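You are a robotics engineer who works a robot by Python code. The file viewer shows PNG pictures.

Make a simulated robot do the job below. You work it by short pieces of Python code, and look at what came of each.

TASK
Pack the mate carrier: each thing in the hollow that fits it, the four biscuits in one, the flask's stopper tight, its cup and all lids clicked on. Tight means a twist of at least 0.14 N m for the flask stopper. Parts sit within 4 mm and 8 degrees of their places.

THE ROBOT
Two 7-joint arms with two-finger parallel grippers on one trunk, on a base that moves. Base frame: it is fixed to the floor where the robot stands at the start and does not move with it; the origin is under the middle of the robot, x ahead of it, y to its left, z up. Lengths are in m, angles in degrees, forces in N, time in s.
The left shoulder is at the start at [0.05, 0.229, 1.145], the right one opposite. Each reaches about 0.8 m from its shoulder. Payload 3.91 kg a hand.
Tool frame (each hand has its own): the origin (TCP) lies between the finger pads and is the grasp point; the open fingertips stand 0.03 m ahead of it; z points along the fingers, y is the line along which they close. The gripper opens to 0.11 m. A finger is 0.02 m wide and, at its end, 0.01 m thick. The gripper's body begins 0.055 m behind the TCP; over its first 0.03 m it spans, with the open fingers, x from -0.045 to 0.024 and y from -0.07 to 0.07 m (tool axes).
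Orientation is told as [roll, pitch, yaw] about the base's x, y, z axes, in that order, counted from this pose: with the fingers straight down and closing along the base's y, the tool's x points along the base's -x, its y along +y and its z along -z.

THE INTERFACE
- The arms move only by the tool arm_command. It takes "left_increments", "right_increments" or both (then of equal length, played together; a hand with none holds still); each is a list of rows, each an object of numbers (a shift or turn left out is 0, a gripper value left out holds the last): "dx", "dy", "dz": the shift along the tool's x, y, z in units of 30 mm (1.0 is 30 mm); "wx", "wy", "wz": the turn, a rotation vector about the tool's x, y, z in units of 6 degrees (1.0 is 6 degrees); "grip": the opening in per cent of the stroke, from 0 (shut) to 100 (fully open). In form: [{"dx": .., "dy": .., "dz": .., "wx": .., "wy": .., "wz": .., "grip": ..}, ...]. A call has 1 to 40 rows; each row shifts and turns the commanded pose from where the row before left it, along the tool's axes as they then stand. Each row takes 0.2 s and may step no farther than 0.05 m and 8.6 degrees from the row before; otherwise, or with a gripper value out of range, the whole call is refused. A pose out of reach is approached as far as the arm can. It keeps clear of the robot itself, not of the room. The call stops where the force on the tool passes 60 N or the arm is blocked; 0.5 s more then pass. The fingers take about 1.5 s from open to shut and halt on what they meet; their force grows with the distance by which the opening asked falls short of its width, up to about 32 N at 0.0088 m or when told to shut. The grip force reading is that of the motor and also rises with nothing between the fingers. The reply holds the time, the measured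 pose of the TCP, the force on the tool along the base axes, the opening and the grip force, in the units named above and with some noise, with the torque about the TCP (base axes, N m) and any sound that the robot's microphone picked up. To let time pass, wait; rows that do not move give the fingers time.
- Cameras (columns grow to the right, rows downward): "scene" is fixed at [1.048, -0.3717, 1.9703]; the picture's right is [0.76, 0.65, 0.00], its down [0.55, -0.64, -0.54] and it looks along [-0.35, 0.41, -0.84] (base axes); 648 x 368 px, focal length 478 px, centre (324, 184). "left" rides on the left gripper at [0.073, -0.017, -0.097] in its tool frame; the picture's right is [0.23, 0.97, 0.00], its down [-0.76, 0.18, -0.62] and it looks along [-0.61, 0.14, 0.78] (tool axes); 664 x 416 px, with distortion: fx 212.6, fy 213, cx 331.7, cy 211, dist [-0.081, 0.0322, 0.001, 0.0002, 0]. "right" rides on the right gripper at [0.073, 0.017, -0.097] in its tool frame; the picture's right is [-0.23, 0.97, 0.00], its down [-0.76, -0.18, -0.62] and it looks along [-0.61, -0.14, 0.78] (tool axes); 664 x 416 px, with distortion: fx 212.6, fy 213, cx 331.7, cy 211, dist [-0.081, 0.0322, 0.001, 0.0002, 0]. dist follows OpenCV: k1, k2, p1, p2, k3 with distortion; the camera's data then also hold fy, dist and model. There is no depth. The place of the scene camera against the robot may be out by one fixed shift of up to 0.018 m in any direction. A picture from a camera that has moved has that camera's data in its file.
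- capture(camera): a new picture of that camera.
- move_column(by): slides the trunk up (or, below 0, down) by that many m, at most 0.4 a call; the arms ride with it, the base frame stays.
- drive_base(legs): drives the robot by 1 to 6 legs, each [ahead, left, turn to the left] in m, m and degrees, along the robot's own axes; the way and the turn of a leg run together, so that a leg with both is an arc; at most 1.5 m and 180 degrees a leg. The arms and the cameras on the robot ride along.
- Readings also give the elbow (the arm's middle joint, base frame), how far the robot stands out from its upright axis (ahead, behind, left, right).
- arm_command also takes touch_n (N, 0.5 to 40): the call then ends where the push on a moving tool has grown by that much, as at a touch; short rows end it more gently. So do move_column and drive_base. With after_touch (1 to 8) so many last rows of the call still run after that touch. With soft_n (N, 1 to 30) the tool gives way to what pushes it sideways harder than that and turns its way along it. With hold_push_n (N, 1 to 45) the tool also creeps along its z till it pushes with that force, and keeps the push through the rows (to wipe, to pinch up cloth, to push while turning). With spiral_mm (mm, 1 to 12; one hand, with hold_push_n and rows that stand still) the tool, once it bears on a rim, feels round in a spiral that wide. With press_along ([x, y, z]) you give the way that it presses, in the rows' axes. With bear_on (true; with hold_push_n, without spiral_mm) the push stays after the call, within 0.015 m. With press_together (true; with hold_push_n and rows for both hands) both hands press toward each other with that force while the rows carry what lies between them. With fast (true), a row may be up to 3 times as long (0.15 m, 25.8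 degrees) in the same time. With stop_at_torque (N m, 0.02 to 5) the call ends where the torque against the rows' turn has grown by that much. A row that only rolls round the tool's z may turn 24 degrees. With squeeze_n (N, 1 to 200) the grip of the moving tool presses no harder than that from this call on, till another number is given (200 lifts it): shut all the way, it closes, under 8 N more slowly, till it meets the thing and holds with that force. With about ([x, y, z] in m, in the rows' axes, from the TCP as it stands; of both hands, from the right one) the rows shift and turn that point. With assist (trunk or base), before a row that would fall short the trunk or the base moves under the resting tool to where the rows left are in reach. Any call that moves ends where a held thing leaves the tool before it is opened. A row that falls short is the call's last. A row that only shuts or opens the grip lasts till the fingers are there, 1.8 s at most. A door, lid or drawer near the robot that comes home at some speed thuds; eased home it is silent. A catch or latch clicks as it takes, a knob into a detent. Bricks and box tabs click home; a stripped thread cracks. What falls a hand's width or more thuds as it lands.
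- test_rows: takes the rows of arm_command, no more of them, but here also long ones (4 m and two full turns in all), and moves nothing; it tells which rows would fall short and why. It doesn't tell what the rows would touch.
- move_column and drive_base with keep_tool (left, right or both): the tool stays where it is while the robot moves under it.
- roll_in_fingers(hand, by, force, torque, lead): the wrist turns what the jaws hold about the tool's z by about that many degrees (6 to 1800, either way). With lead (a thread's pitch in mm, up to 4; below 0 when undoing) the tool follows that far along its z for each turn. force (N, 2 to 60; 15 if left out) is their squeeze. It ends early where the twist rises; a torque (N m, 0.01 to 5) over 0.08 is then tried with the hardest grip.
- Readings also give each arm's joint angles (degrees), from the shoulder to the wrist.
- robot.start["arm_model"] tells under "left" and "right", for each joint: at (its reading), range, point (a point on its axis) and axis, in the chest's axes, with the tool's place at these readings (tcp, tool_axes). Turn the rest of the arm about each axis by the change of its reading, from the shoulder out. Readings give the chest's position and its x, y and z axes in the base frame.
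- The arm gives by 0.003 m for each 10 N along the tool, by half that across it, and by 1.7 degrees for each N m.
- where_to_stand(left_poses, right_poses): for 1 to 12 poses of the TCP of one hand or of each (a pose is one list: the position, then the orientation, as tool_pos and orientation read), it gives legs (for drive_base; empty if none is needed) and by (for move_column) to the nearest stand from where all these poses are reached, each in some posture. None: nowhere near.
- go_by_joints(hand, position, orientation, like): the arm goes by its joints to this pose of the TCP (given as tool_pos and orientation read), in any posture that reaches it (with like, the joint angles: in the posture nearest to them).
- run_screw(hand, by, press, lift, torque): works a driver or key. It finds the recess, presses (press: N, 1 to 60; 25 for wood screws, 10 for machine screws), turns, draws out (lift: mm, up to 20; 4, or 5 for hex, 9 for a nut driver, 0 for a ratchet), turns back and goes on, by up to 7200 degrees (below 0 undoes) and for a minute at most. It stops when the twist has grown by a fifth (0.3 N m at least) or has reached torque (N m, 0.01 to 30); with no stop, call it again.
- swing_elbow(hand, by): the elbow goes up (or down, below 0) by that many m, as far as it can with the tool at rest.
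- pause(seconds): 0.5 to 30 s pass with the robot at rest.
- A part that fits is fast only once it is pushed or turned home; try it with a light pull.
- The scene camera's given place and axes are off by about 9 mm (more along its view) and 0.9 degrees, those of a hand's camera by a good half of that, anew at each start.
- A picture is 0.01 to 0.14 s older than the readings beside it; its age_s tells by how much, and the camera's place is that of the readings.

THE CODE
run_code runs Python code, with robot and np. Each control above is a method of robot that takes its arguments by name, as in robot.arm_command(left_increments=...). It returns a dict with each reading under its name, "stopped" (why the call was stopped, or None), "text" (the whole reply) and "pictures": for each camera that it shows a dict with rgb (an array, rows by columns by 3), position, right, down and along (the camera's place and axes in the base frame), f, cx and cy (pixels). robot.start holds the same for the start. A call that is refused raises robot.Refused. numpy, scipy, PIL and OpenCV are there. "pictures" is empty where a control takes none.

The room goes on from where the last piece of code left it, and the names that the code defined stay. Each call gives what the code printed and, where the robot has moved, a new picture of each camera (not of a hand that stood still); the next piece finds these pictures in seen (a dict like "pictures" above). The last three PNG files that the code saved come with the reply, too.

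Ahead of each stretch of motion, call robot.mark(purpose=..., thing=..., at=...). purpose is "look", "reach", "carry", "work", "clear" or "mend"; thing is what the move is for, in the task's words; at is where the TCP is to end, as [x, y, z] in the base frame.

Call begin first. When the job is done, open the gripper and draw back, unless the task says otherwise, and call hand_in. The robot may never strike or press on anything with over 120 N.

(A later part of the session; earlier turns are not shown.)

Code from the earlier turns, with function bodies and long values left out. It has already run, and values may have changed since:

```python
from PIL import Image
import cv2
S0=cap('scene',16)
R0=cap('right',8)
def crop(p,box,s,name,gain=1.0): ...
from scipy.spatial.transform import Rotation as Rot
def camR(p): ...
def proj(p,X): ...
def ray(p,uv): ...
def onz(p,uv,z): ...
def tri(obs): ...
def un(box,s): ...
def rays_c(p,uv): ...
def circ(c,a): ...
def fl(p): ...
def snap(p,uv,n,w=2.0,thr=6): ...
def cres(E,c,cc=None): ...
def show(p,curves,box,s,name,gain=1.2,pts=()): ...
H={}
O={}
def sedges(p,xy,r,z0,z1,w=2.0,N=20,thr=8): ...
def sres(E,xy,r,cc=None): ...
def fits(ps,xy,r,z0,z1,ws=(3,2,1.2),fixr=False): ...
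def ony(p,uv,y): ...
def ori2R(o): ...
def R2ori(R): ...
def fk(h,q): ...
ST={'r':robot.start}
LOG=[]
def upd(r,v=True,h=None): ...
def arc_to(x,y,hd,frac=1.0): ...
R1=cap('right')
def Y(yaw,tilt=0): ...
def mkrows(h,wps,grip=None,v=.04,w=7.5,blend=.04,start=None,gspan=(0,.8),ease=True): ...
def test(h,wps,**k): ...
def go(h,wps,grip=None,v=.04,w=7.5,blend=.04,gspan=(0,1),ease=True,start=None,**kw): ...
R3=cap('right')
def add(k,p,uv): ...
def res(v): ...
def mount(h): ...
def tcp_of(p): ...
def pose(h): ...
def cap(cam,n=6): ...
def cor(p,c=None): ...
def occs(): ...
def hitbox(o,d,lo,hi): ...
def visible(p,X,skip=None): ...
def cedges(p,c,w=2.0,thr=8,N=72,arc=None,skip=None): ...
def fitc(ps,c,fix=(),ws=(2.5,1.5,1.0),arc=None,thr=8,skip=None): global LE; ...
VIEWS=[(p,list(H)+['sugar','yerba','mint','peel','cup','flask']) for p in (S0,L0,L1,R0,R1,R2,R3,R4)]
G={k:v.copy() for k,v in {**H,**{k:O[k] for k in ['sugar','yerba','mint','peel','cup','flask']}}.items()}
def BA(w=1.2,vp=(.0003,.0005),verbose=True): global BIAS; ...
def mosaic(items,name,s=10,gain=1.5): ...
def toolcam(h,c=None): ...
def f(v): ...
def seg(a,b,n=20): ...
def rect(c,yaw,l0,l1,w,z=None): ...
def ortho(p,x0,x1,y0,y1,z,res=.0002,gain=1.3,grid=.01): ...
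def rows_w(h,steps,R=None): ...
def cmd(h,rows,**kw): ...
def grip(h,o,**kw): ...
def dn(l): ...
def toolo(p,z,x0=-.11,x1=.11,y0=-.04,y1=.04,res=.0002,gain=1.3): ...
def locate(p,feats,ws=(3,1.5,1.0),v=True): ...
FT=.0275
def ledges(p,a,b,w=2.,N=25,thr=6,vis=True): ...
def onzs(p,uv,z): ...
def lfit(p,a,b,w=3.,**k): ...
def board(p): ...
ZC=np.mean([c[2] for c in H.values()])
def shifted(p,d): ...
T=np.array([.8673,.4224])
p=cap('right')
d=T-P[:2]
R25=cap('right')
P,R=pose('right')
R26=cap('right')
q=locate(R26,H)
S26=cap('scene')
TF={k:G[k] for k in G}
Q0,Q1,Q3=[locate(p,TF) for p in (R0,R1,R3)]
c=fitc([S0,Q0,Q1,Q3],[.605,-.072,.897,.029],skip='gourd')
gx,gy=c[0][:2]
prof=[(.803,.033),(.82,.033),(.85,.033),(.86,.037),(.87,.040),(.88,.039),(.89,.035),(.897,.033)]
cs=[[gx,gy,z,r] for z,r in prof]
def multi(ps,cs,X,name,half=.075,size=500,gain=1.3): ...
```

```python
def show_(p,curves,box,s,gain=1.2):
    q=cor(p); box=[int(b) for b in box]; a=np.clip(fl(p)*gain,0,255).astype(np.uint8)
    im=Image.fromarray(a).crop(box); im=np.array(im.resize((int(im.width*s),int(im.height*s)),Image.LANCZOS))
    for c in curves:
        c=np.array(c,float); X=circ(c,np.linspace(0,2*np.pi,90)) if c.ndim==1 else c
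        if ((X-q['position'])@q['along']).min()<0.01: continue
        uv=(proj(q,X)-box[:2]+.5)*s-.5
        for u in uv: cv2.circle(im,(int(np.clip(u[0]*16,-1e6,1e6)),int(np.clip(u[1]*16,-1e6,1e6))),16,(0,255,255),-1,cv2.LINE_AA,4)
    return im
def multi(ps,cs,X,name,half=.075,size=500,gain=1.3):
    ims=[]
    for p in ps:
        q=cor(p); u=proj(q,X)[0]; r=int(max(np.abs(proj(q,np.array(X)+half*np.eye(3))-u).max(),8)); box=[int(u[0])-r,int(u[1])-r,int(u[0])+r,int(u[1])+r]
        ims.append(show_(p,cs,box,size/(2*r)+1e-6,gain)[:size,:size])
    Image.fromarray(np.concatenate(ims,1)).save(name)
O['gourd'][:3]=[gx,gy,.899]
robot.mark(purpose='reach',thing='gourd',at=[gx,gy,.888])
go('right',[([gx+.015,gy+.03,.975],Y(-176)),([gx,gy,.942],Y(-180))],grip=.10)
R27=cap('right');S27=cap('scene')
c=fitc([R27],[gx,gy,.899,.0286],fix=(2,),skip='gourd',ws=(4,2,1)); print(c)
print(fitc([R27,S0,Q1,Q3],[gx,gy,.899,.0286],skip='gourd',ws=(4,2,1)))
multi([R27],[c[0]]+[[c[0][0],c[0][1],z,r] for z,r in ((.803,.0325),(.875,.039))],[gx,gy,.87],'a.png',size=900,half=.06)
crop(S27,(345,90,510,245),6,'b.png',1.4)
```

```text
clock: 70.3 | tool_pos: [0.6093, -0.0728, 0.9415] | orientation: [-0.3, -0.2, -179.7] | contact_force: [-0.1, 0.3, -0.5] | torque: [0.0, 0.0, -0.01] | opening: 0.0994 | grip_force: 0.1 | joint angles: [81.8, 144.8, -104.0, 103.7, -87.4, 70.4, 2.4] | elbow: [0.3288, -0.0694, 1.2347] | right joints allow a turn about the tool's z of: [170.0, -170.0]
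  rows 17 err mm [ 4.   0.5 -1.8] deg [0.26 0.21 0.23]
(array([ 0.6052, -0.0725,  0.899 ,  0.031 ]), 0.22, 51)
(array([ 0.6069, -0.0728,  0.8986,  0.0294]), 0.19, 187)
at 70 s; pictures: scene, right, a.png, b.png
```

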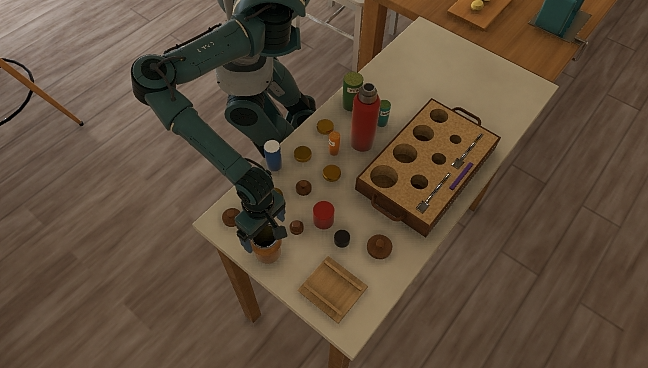

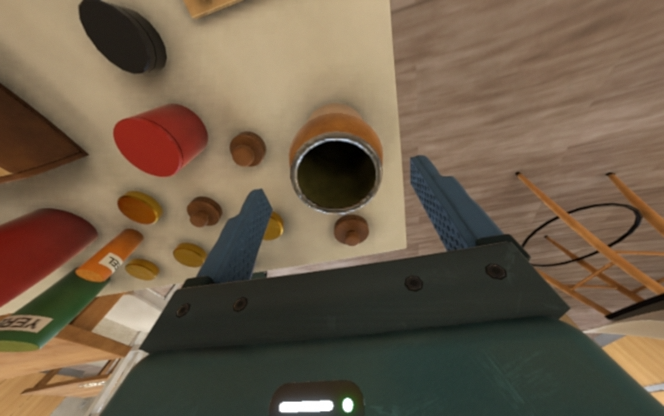

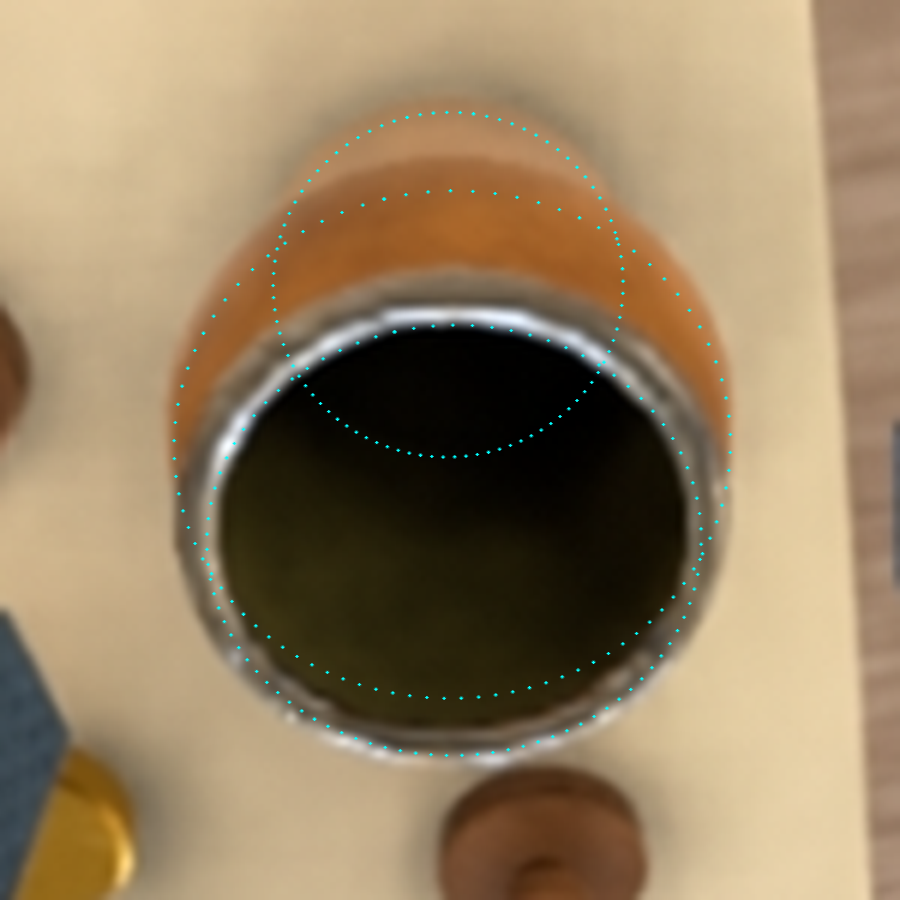

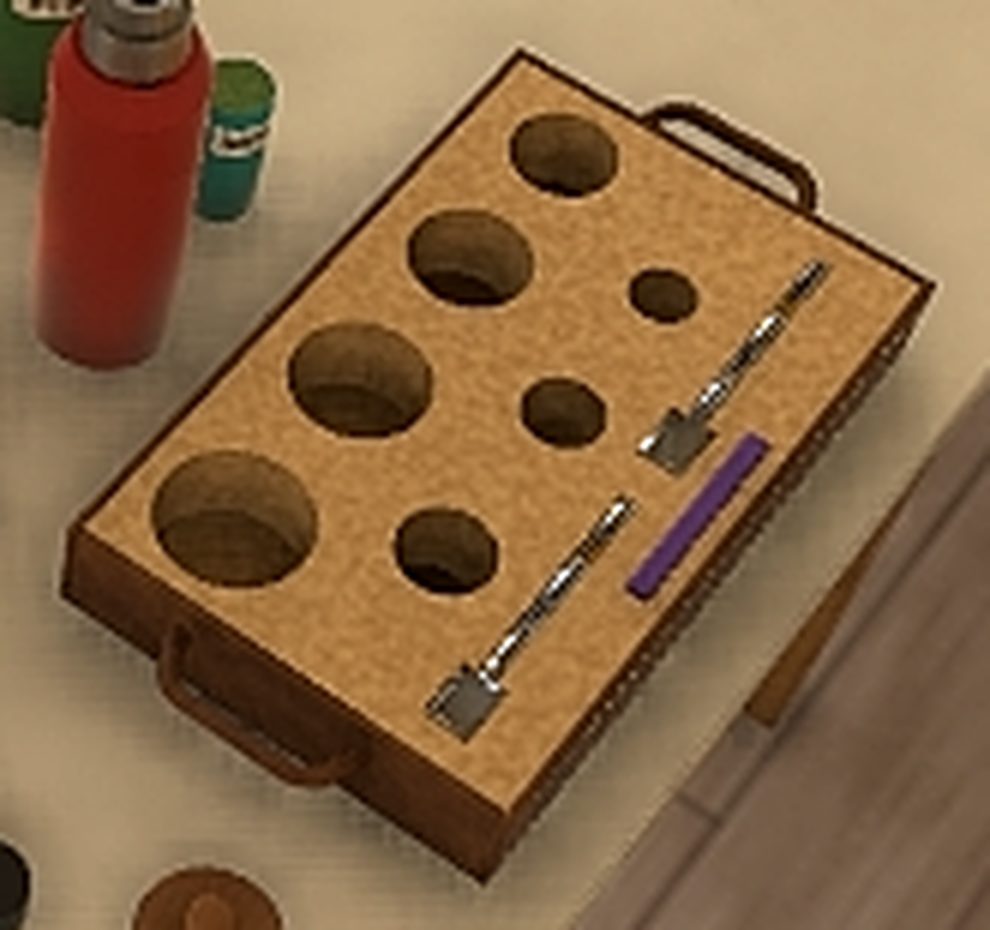

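```python
go('right',[([.607,-.0728,.93],Y(-180)),([.607,-.0728,.886],Y(-180))],v=.025)
R28=cap('right'); P,R=tcp_of(R28)
c=fitc([R28],[.607,-.0728,.898,.0293],fix=(2,),skip='gourd',ws=(2,1)); print(c,P)
multi([R28],[c[0]]+[[c[0][0],c[0][1],z,r] for z,r in ((.803,.033),(.872,.04))],[gx,gy,.87],'a.png',size=900,half=.06)
```

```text
clock: 71.8 | tool_pos: [0.6056, -0.0729, 0.8859] | orientation: [0.1, 0.2, -179.8] | contact_force: [-0.4, 0.5, -0.2] | torque: [0.02, -0.01, 0.01] | opening: 0.0994 | grip_force: 0.0 | joint angles: [73.7, 137.9, -115.4, 101.0, -83.5, 52.2, 3.0] | elbow: [0.3663, -0.0657, 1.2584] | right joints allow a turn about the tool's z of: [270.0, -170.0]
  rows 5 err mm [-1.2 -1.3 -0.1] deg [-0.09 -0.12  0.22]
(array([ 0.606 , -0.0729,  0.898 ,  0.0298]), 0.4, 32) [ 0.6058 -0.0741  0.8859]
at 72 s; pictures: scene, right, a.png
```

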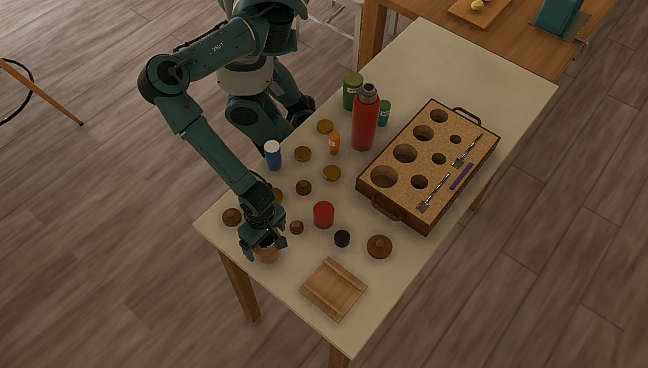

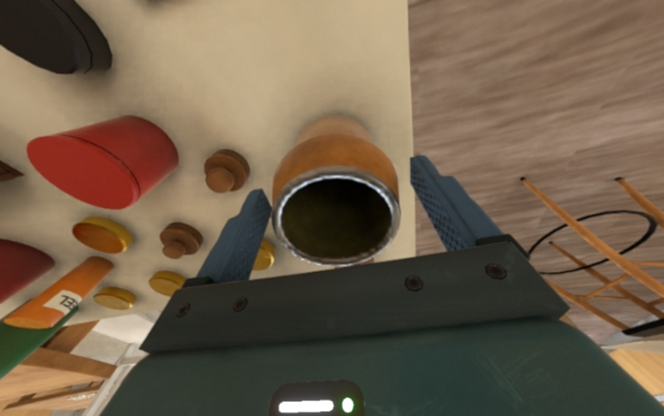

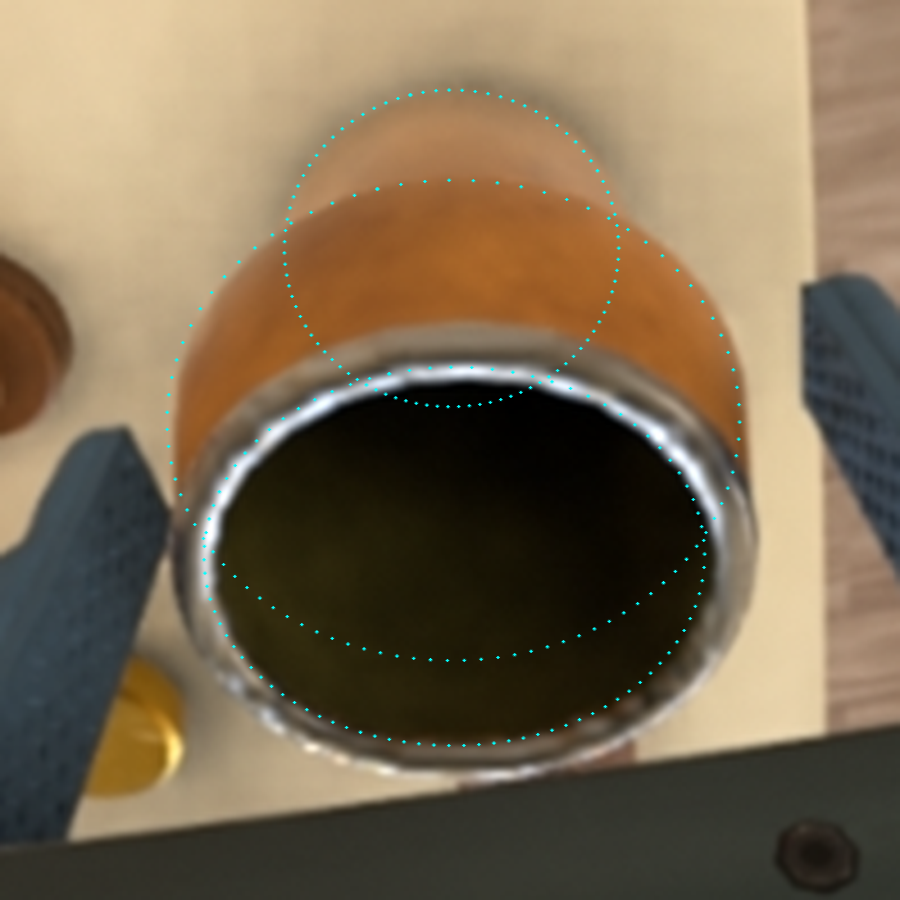

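```python
r=grip('right',0,squeeze_n=25)
R29=cap('right')
if .06<r['right_opening']<.085:
    robot.mark(purpose='carry',thing='gourd',at=[H['h2'][0],H['h2'][1],.891])
    P,R=pose('right'); O.pop('gourd')
    go('right',[(P+[0,0,.09],None),([H['h2'][0],H['h2'][1],.98],Y(-180)),([H['h2'][0],H['h2'][1],.951],Y(-180))],blend=.045,v=.035)
    R30=cap('right');S30=cap('scene'); q=locate(R30,{k:H[k] for k in H if k!='h2'})
    mosaic([(R29,(255,95,415,275)),(R30,(255,95,415,275))],'a.png',5,1.2)
    P,R=tcp_of(q); b=P+R@[0,0,.083]; print(b)
    multi([S30,q],[np.r_[b,.033],H['h2']],b,'b.png',size=700,half=.06)
```

```text
clock: 72.7 | tool_pos: [0.6055, -0.0729, 0.886] | orientation: [0.1, 0.2, -179.8] | contact_force: [0.7, 0.9, 0.5] | mean force: [0.07, -0.08, -0.21] | torque: [0.02, -0.01, -0.01] | opening: 0.0776 | grip_force: 24.7 | joint angles: [73.8, 137.9, -115.4, 101.1, -83.5, 52.2, 3.0] | elbow: [0.3663, -0.0657, 1.2584] | right joints allow a turn about the tool's z of: [270.0, -170.0]
  cam-tcp [ 0.6058 -0.0741  0.886 ] [   0.07    0.12 -179.78]
clock: 76.9 | tool_pos: [0.7075, 0.3855, 0.9514] | orientation: [-0.1, 0.0, 179.9] | contact_force: [0.6, -0.3, -0.6] | torque: [-0.05, 0.01, -0.01] | opening: 0.0775 | grip_force: 24.0 | joint angles: [60.2, 75.0, -67.7, 110.1, -99.3, 86.3, 79.2] | elbow: [0.6314, 0.0967, 1.1639] | right joints allow a turn about the tool's z of: [90.0, -250.0]
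  rows 19 err mm [2.2 1.2 0.1] deg [ 0.01 -0.07 -0.13]
located by {'h1': 60, 'h3': 44, 'h4': 60, 'h5': 36, 'h6': 60, 'h7': 60} shift mm [-0.78  0.06 -0.2 ] tcp [0.7067 0.3851 0.9509] [ -0.03   0.05 179.86] res 0.27
[0.7068 0.3851 0.8679]
at 77 s; pictures: scene, right, a.png, b.png
```

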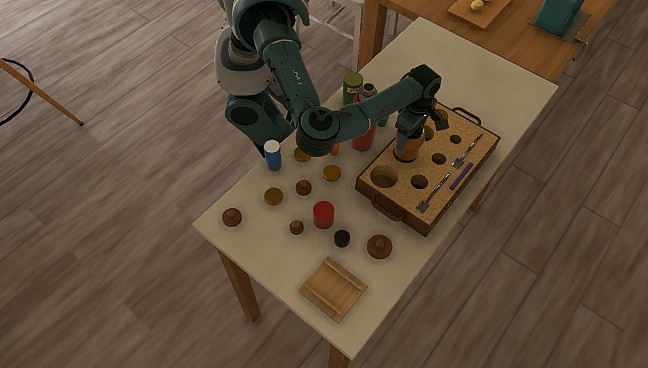

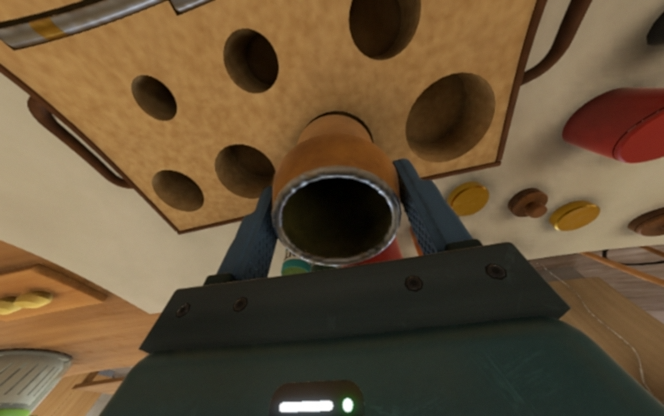

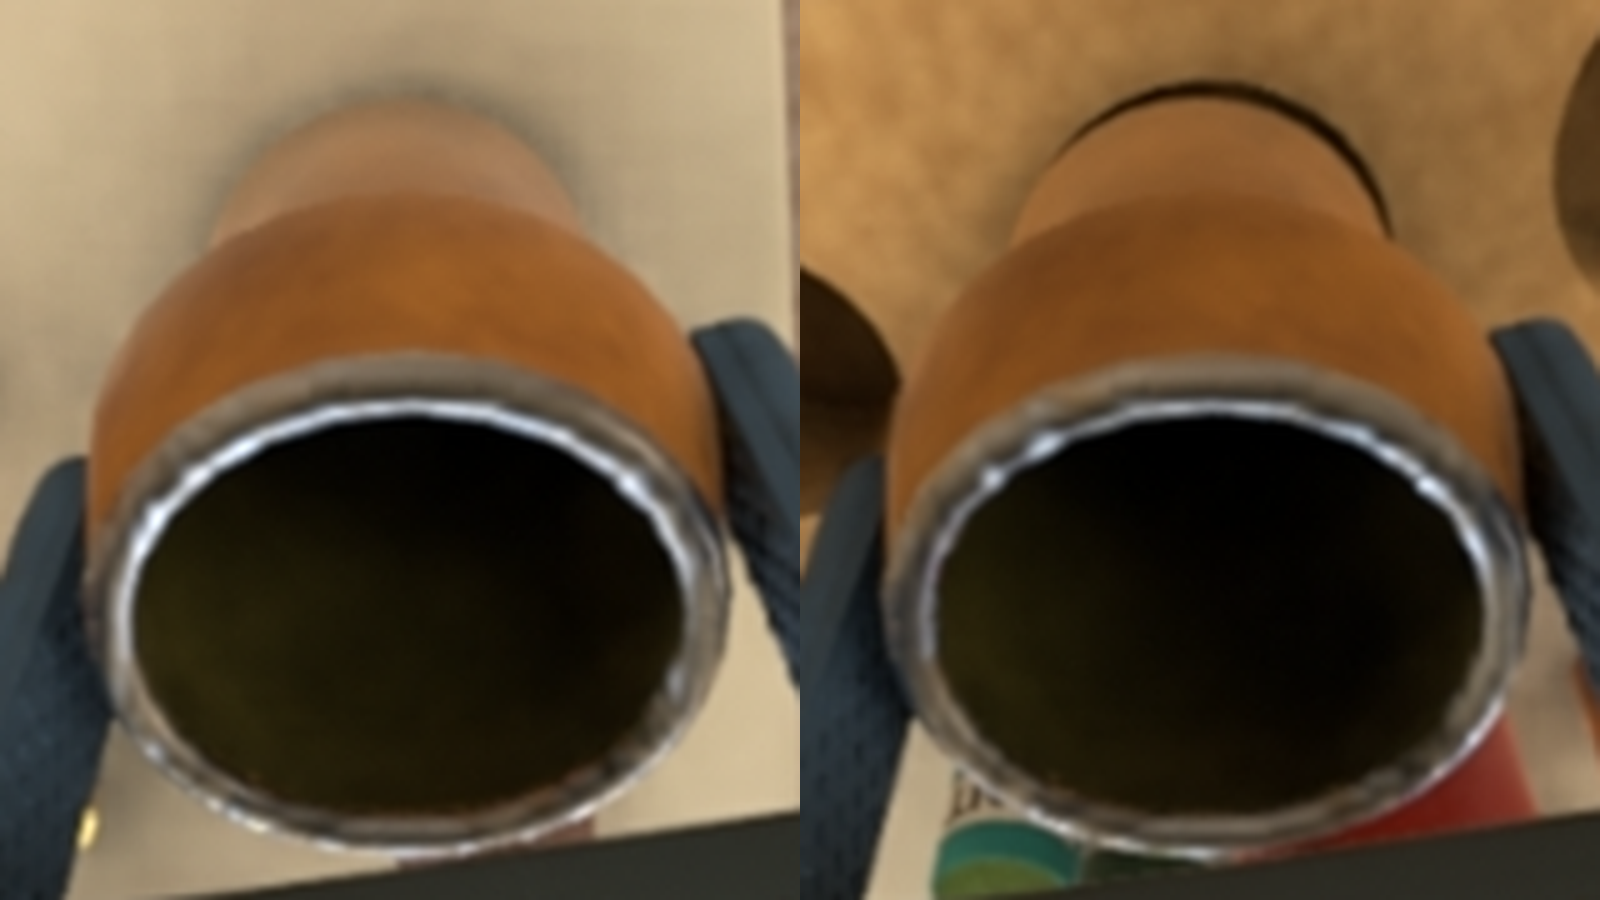

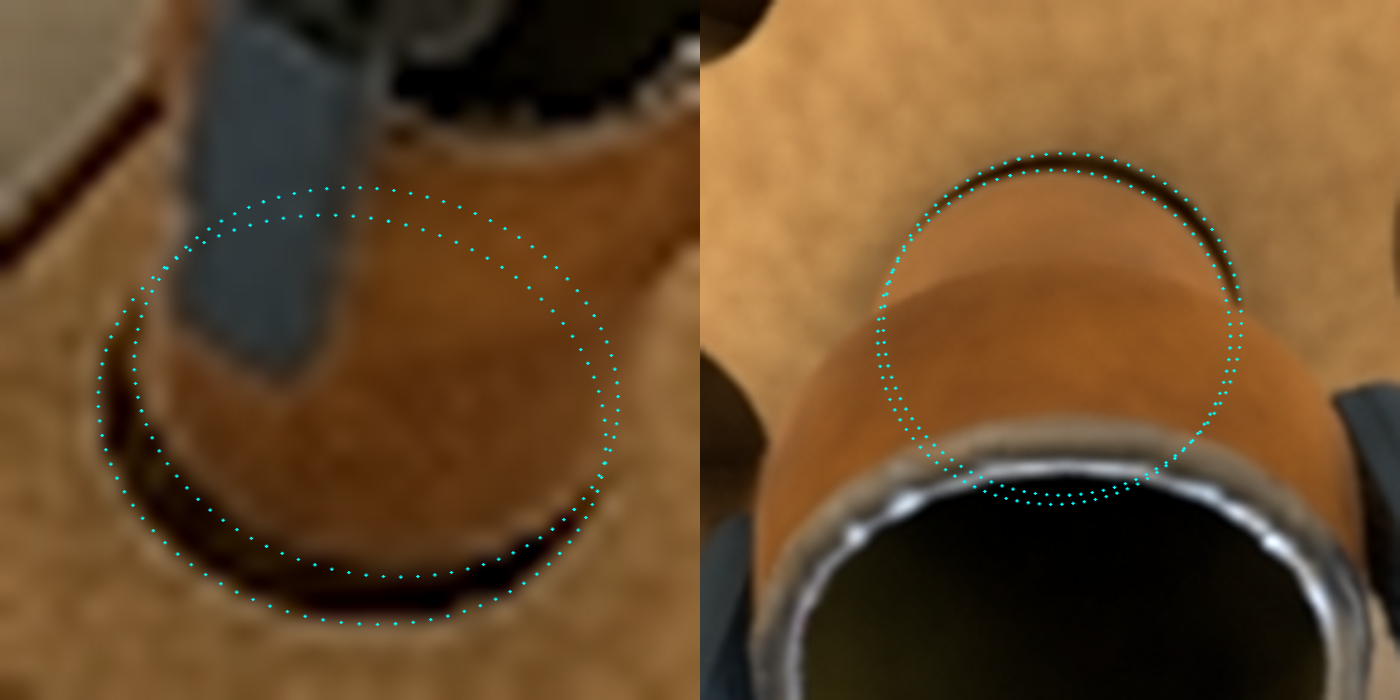

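```python
VIEWS.append((R30,[k for k in H if k!='h2']))
ZF=ZC-.051
def insert(h,q,off,hole,tn=3):
    P,R=tcp_of(q); b=P+R@np.array(off); d=H[hole][:2]-b[:2]; gap=(b[2]-ZC)*1000; print('corr',d*1000,'gap',gap)
    a=max(gap-2.5,0)/3000
    st=[[d[0]*.6,d[1]*.6,-a],[d[0]*.4,d[1]*.4,-a],[0,0,-a]]+dn([1.5]*4+[3]+[5]*7+[3.5,2]+[1]*10+[-.5])
    return cmd(h,rows_w(h,st),touch_n=tn,after_touch=1)
r=insert('right',q,[0,0,.083],'h2')
R31=cap('right'); q=locate(R31,{k:H[k] for k in H if k!='h2'}); print(tcp_of(q)[0][2]-.083)
```

```text
corr [-1.4621 -1.3829] gap 8.528054191509927
clock: 82.2 | tool_pos: [0.7069, 0.3815, 0.8953] | orientation: [0.0, 0.0, 179.9] | contact_force: [0.5, -0.9, -0.3] | torque: [-0.01, -0.02, 0.0] | opening: 0.0775 | grip_force: 24.3 | joint angles: [54.2, 73.3, -70.6, 107.3, -104.1, 78.6, 78.9] | elbow: [0.6309, 0.0997, 1.15] | right joints allow a turn about the tool's z of: [90.0, -250.0] | a touch in row 22; it went on from row 28
  cam-tcp [0.7061 0.3828 0.8952] [ -0.08   0.03 179.96]
located by {'h1': 48, 'h3': 40, 'h4': 60, 'h5': 30, 'h6': 60, 'h7': 26} shift mm [-0.55 -0.56 -1.51] tcp [0.7056 0.3822 0.8937] [ -0.05   0.02 179.9 ] res 0.31
0.8106808621468842
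at 82 s; pictures: scene, right
```

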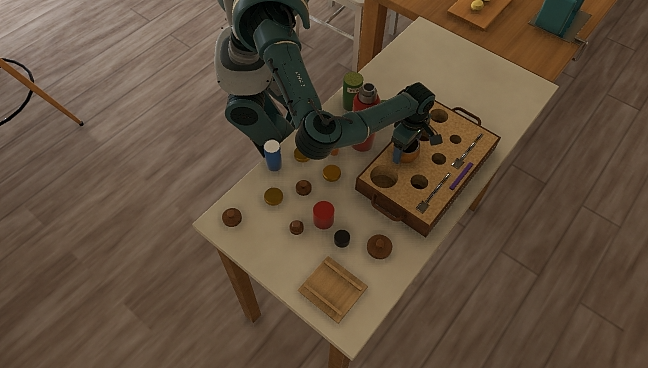

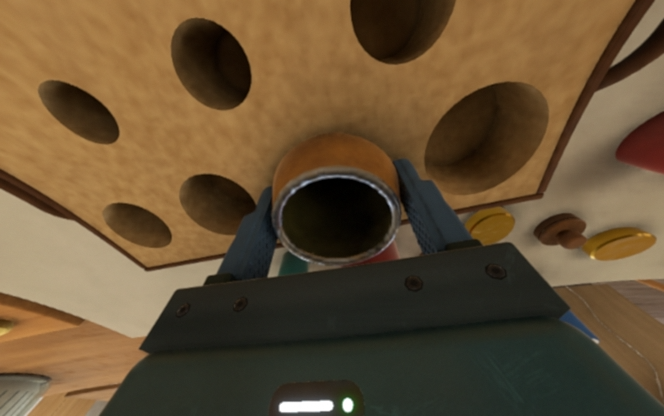

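```python
robot.mark(purpose='clear',thing='gourd',at=[0.705,0.383,0.965])
grip('right',.094)
P,R=pose('right')
go('right',[(P+[0,0,.07],None)],v=.03)
O['gourd']=np.r_[H['h2'][:2],.906,.033]
R32=cap('right')
robot.mark(purpose='reach',thing='sugar tin',at=[0.426,0.136,0.89])
upd(robot.move_column(by=0.04),v=False)
upd(robot.drive_base(legs=arc_to(.193,.503,12)))
R33=cap('right');L33=cap('left');S33=cap('scene')
crop(R32,(200,60,480,260),4,'a.png',1.2)
```

```text
clock: 82.8 | tool_pos: [0.7071, 0.3814, 0.8957] | orientation: [0.0, 0.0, 179.9] | contact_force: [-0.3, 0.9, -0.3] | mean force: [-0.27, 0.52, -0.31] | torque: [-0.03, 0.02, -0.01] | opening: 0.0936 | grip_force: 0.1 | joint angles: [54.2, 73.3, -70.6, 107.3, -104.1, 78.6, 78.9] | elbow: [0.6309, 0.0976, 1.1508] | right joints allow a turn about the tool's z of: [90.0, -250.0]
  cam-tcp [0.7063 0.3826 0.8956] [ -0.11   0.03 179.95]
clock: 84.2 | tool_pos: [0.7056, 0.3819, 0.9668] | orientation: [0.0, 0.0, 179.9] | contact_force: [-0.3, -0.4, 0.5] | torque: [-0.01, 0.03, -0.04] | opening: 0.0936 | grip_force: 0.1 | joint angles: [60.2, 75.8, -65.4, 111.2, -98.2, 88.4, 79.2] | elbow: [0.6285, 0.0902, 1.1667] | right joints allow a turn about the tool's z of: [90.0, -250.0]
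  rows 5 err mm [-0.8 -0.1 -1.2] deg 
clock: 88.8
left_tool_pos: [0.5036, 0.9933, 1.2144]
left_orientation: [0.0, 0.0, 12.3]
left_contact_force: [0.0, -0.2, 0.5]
left_torque: [0.0, -0.02, 0.0]
left_opening: 0.1097
left_grip_force: 0.1
left_joint angles: [-14.7, 124.0, 20.4, 96.6, 122.9, -88.8, 16.8]
left_elbow: [0.2046, 0.9979, 1.4008]
right_tool_pos: [0.6595, 0.2225, 0.9922]
right_orientation: [0.1, 0.2, 147.1]
right_contact_force: [-0.2, 0.5, -0.6]
right_torque: [-0.01, -0.02, -0.02]
right_opening: 0.0936
right_grip_force: 0.1
right_joint angles: [60.8, 75.8, -66.0, 111.2, -98.1, 88.4, 79.2]
right_elbow: [0.4368, 0.0194, 1.1933]
trunk travel left (down, up): [-0.452, 0.051]
robot x, y, heading: [0.196, 0.5039, 11.9]
stands out: [0.456, 0.295, 0.552, 0.59]
chest position: [0.1935, 0.5042, 1.2308]
chest axes: [[0.9773, 0.2117, 0.0003], [-0.2117, 0.9773, 0.0002], [-0.0003, -0.0003, 1.0]]
stops so far: 1
at 89 s; pictures: scene, right, left, a.png
```

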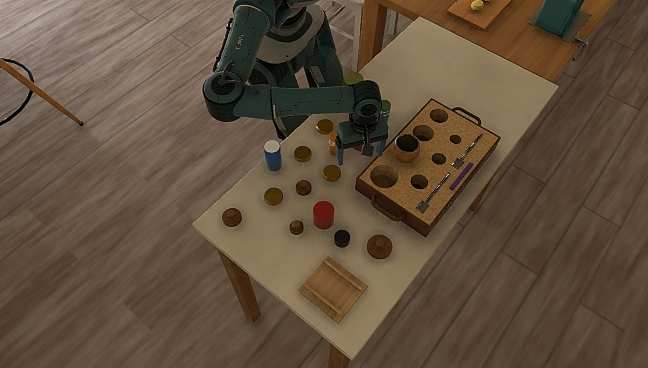

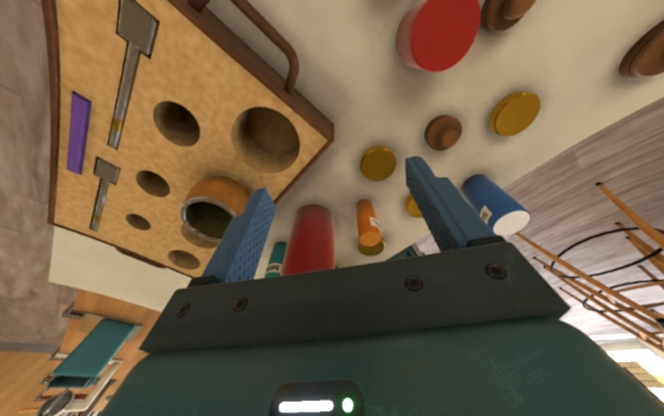

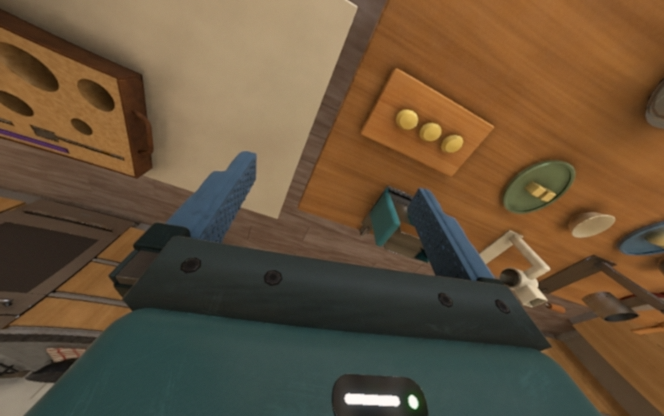

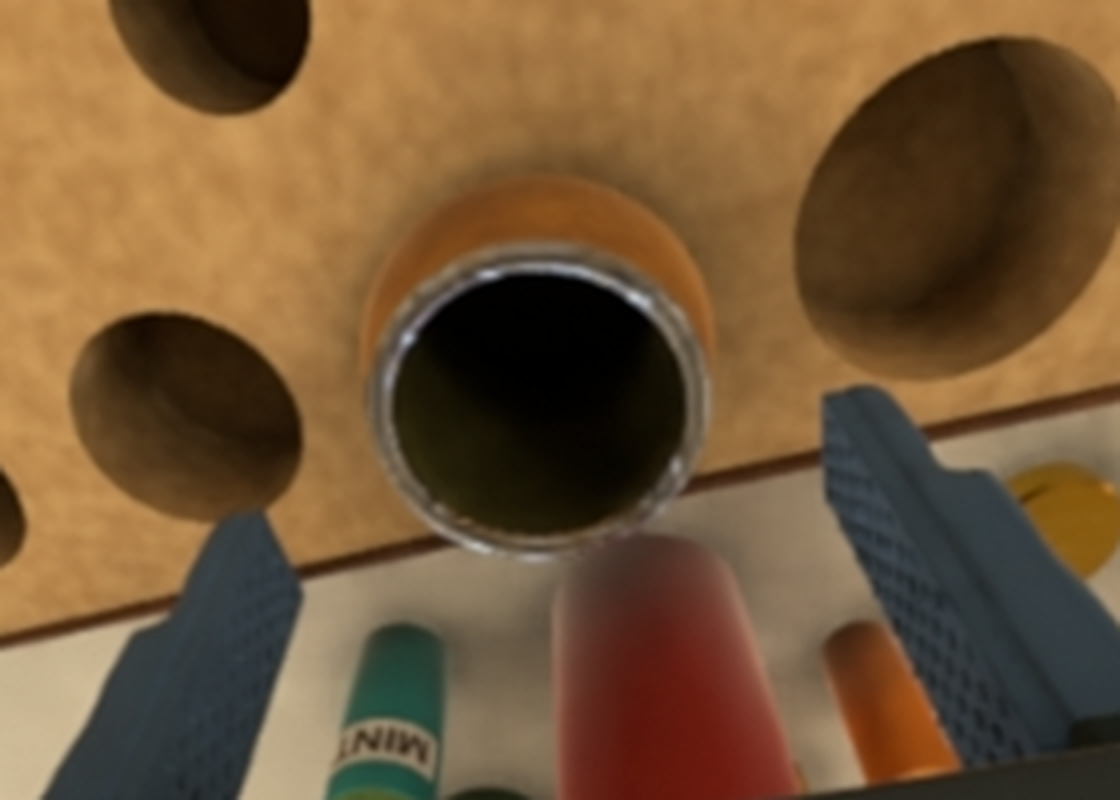

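```python
print(LOG[-2]['text']); print(LOG[-2]['stopped'])
for r in LOG: 
    if 'stops so far' in r['text']: print(r['clock'])
q=locate(R33,{k:G[k] for k in ['h1','h5','h6','h7','h4']})
show(q,[G[k] for k in G],(100,0,560,300),3,'a.png'); show(S33,[G[k] for k in G],(210,60,510,280),5,'b.png')
```

```text
clock: 86.6
left_tool_pos: [0.1578, 0.9448, 1.2151]
left_orientation: [0.0, -0.1, 45.1]
left_contact_force: [0.2, -0.1, 0.0]
left_torque: [0.02, -0.01, -0.01]
left_opening: 0.1097
left_grip_force: 0.0
left_joint angles: [-14.7, 124.0, 20.4, 96.6, 122.9, -88.8, 16.8]
left_elbow: [-0.0966, 0.7868, 1.4021]
right_tool_pos: [0.7045, 0.3825, 0.9915]
right_orientation: [0.0, -0.1, 179.9]
right_contact_force: [0.5, -0.2, 0.8]
right_torque: [-0.03, 0.0, -0.03]
right_opening: 0.0936
right_grip_force: 0.2
right_joint angles: [60.8, 75.8, -66.0, 111.2, -98.0, 88.4, 79.3]
right_elbow: [0.6303, 0.0908, 1.1931]
trunk travel left (down, up): [-0.452, 0.051]
robot x, y, heading: [0.16, 0.3659, 45.0]
stands out: [0.456, 0.295, 0.552, 0.59]
chest position: [0.1611, 0.3661, 1.2307]
chest axes: [[0.7061, 0.7081, 0.0], [-0.7081, 0.7061, 0.0], [0.0, 0.0, 1.0]]
stops so far: 1
stopped: the arm was blocked (the scanner: something stands in the trunk's way); the commanded pose is now the measured one
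the arm was blocked (the scanner: something stands in the trunk's way); the commanded pose is now the measured one
86.6
88.8
located by {'h1': 57, 'h5': 60, 'h6': 60, 'h7': 60, 'h4': 39} shift mm [-0.35 -0.39  0.39] tcp [0.6593 0.222  0.9915] [  0.05  -0.01 147.07] res 0.24
at 89 s; pictures: a.png, b.png
```

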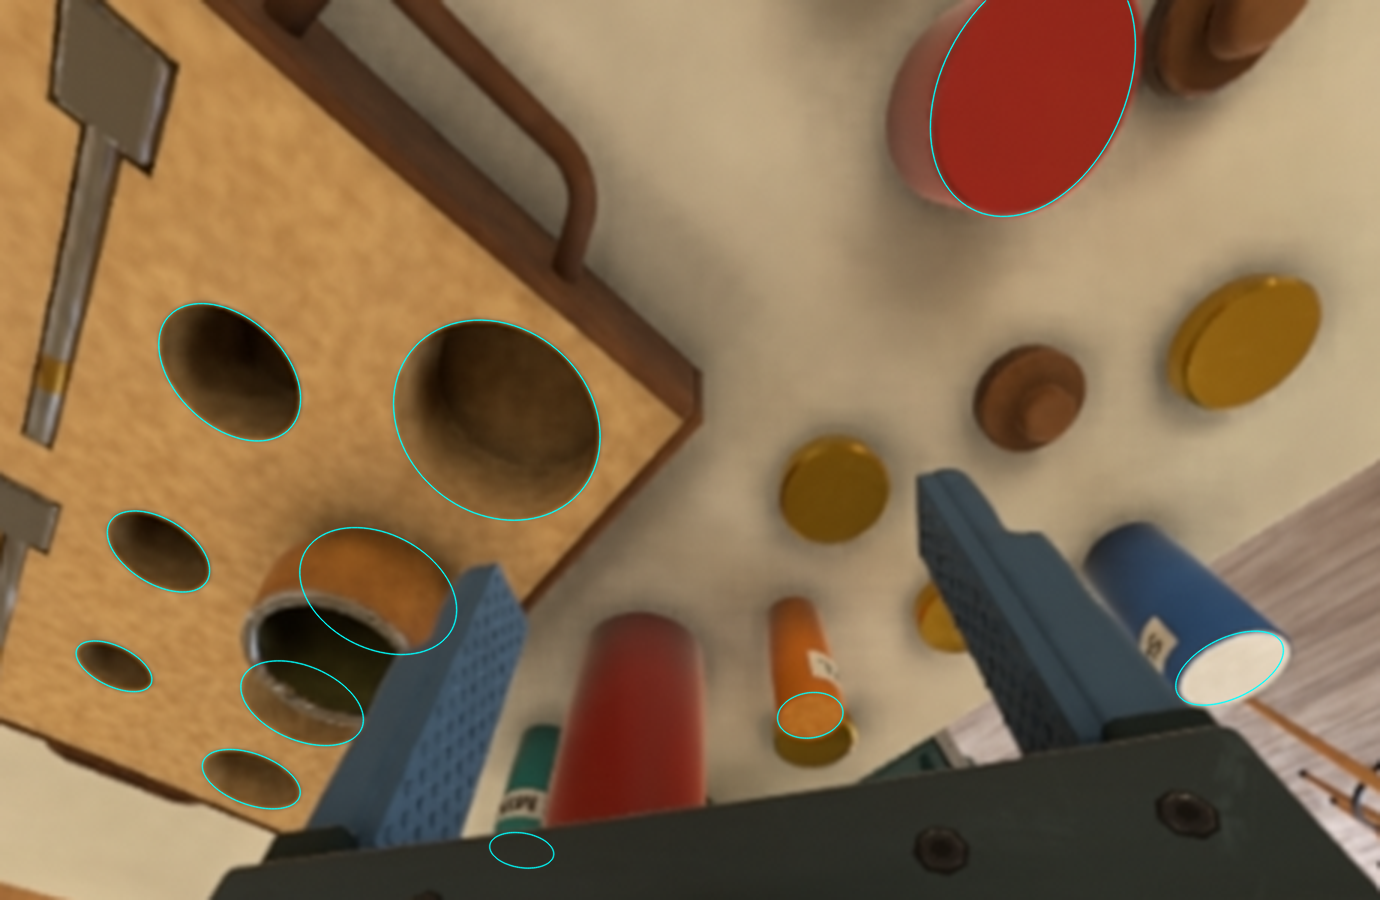

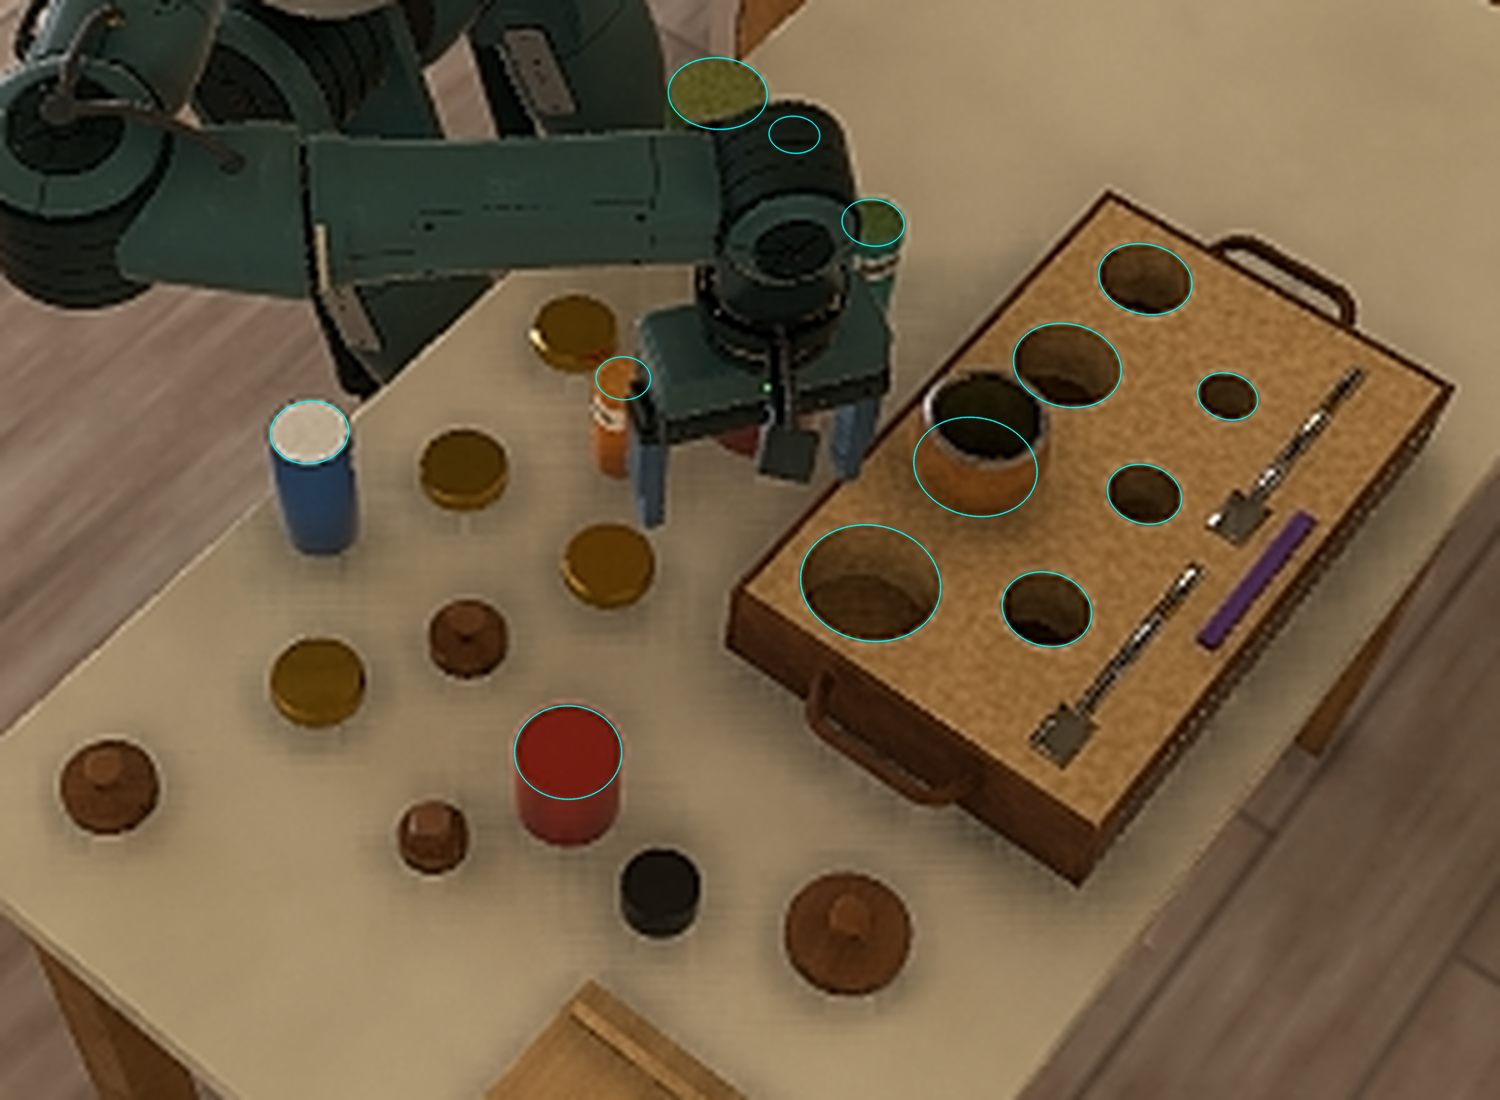

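```python
VIEWS.append((R33,['h1','h5','h6','h7','h4','sugar','peel','cup'])); VIEWS.append((L33,['h4','h7']))
robot.mark(purpose='reach',thing='sugar tin',at=[0.4258,0.136,0.89])
W=[([.435,.139,.975],Y(150)),([.4258,.136,.935],Y(150))]
test('right',W+[([.4258,.136,.89],None)])
go('right',W,grip=.065)
R34=cap('right')
c=fitc([R34],G['sugar'],fix=(2,),skip='sugar',ws=(4,2,1)); print(c,tcp_of(R34)[0])
multi([R34],[c[0]]+[[c[0][0],c[0][1],z,r] for z,r in ((.803,.0225),)],np.r_[c[0][:2],.86],'a.png',size=900,half=.05)
```

```text
11 every row is in reach
clock: 90.7 | tool_pos: [0.4468, 0.1415, 0.9704] | orientation: [-0.2, -0.1, 149.5] | contact_force: [0.4, 0.9, 0.3] | torque: [0.04, 0.02, -0.01] | opening: 0.0655 | grip_force: 0.1 | joint angles: [50.3, 121.9, -84.3, 144.0, -102.0, 56.8, 69.4] | elbow: [0.2401, 0.0016, 1.3266] | right hand out of reach, approached as far as the arm can: row 8 (row 8: joint 4 at its end (1 is at the shoulder); short by 0.018 m and 0.0 degrees) | right joints allow a turn about the tool's z of: [100.0, -240.0] | stops so far: 1
  rows 10 err mm [20.8  6.7 33.7] deg [ 0.33 -0.05 -0.44]
(array([0.4261, 0.1368, 0.8927, 0.0216]), 0.12, 65) [0.4466 0.1427 0.9687]
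at 91 s; pictures: scene, right, a.png
```

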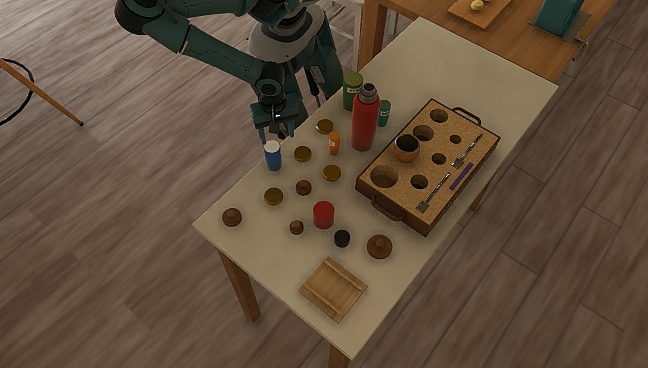

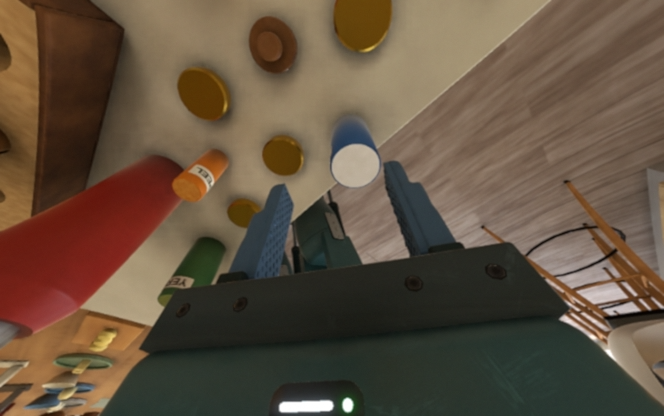

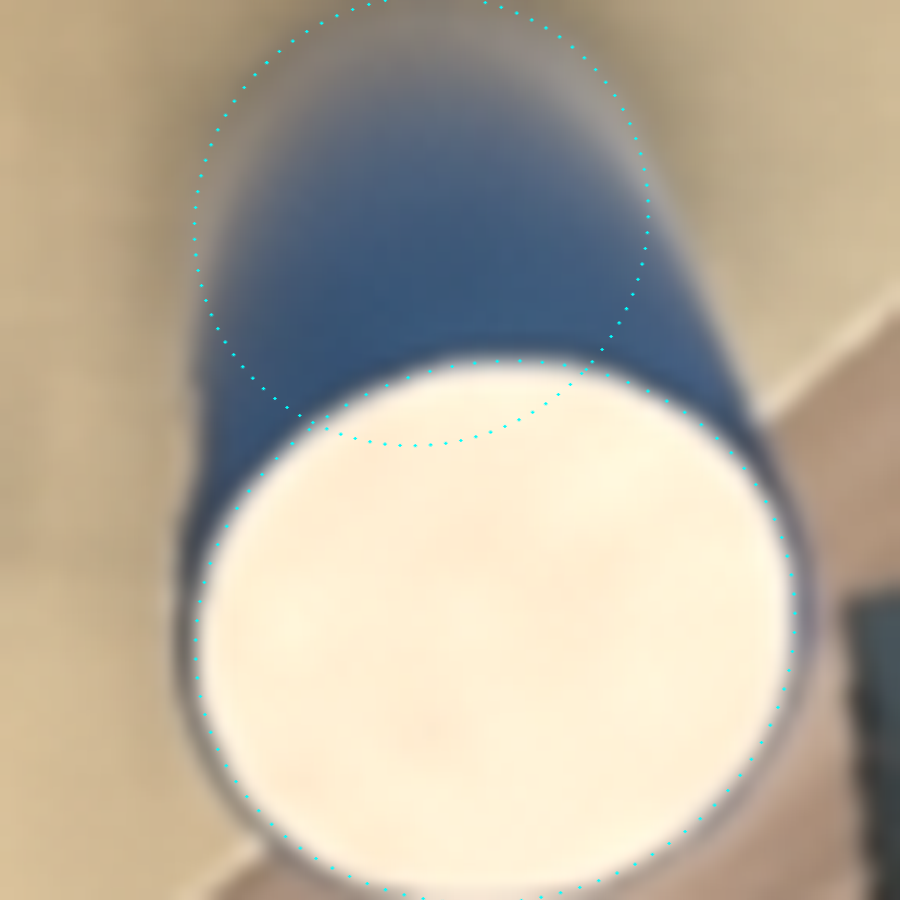

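```python
def chest(): 
    x,y,hd=ST['r']['robot x, y, heading']; return np.array([x,y,ST['r']['chest position'][2]]),np.array(ST['r']['chest axes']).T
def shoulder(h):
    c,R=chest(); return c+R@[.05,.229*(1 if h=='left' else -1),0]
def play(rows,P,R):
    out=[]
    for r in rows:
        P=P+R@np.array([r.get(k,0) for k in('dx','dy','dz')])*.03; R=R@Rot.from_rotvec(np.radians(6*np.array([r.get(k,0) for k in('wx','wy','wz')]))).as_matrix(); out.append((P,R))
    return out
def boxpts(lo,hi,st=.008):
    g=np.meshgrid(*[np.linspace(a,b,max(2,int((b-a)/st)+1)) for a,b in zip(lo,hi)]); return np.stack([a.ravel() for a in g],1)
def handpts(h,o,fingers=True):
    g=o/2; s=1 if h=='right' else -1
    L=[boxpts([-.026,-.072,-.12],[.026,.072,-.055]),boxpts([-.052,-.02,-.115],[-.02,.02,-.06]),boxpts([-.04,-.04,-.23],[.04,.04,-.115]),boxpts([.058,s*.017-.018,-.118],[.095,s*.017+.018,-.082])]
    if fingers: L+=[boxpts([-.01,g,0],[.01,g+.011,FT],.005),boxpts([-.01,-g-.011,0],[.01,-g,FT],.005),boxpts([-.011,g,-.06],[.011,g+.018,0],.005),boxpts([-.011,-g-.018,-.06],[.011,-g,0],.005)]
    return np.concatenate(L)
def chk(h,wps,o=None,held=None,skip=(),**k):
    st=k.get('start') or pose(h); path=play(mkrows(h,wps,**{**k,'v':.01,'w':3,'start':st}),*st); S=shoulder(h)
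    D=[np.linalg.norm(P-.19*R[:,2]-S) for P,R in path]; X=handpts(h,o or ST['r'][h+'_opening'])
    if held is not None: X=np.r_[X,np.concatenate([circ([0,0,z,held[0]],np.linspace(0,6.28,16)) for z in np.linspace(0,held[1],6)])] if len(held)==2 else np.r_[X,held]
    W=np.concatenate([P+X@R.T for P,R in path]); m={}
    for n,x,y,z0,z1,r in occs():
        if n in skip: continue
        a=np.hypot(W[:,0]-x,W[:,1]-y)-r; b=W[:,2]-z1; d=np.where((a<0)&(b<0),np.maximum(a,b),np.hypot(np.maximum(a,0),np.maximum(b,0))).min(); m[n]=min(m.get(n,9),d)
    a=np.maximum(np.abs(W[:,0]-.768)-.124,np.abs(W[:,1]-.421)-.198); b=W[:,2]-ZC-.002; m['carrier']=np.maximum(a,b).min()
    print('reach %.3f..%.3f'%(min(D),max(D)),{n:round(v*1000) for n,v in m.items() if v<.04})
    return min(D)>.2265 and max(D)<.603 and min(m.values())>.002
sx,sy=c[0][:2]
W=[([sx+.001,sy,.932],Y(150)),([sx,sy,.89],Y(150))]
chk('right',W,blend=.012)
go('right',W,v=.02,blend=.012)
R35=cap('right'); P,R=tcp_of(R35)
c=fitc([R35],c[0],fix=(2,),skip='sugar',ws=(4,2,1)); print(c,R.T@(c[0][:3]-P))
```

```text
reach 0.226..0.254 {'sugar': 8}
clock: 92.4 | tool_pos: [0.4259, 0.1376, 0.8921] | orientation: [0.4, -0.3, 150.0] | contact_force: [-0.7, 0.0, 0.9] | torque: [0.01, -0.03, -0.05] | opening: 0.0655 | grip_force: 0.0 | joint angles: [46.4, 112.4, -99.6, 138.4, -122.2, 46.3, 79.9] | elbow: [0.2825, -0.0125, 1.2964] | right joints allow a turn about the tool's z of: [100.0, -310.0] | stops so far: 1
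  rows 7 err mm [ 0.8 -0.7  0.8] deg [-0.13  0.36  0.16]
(array([0.4265, 0.1361, 0.8927, 0.0217]), 0.12, 72) [-0.0004  0.0003 -0.0019]
at 92 s; pictures: scene, right
```

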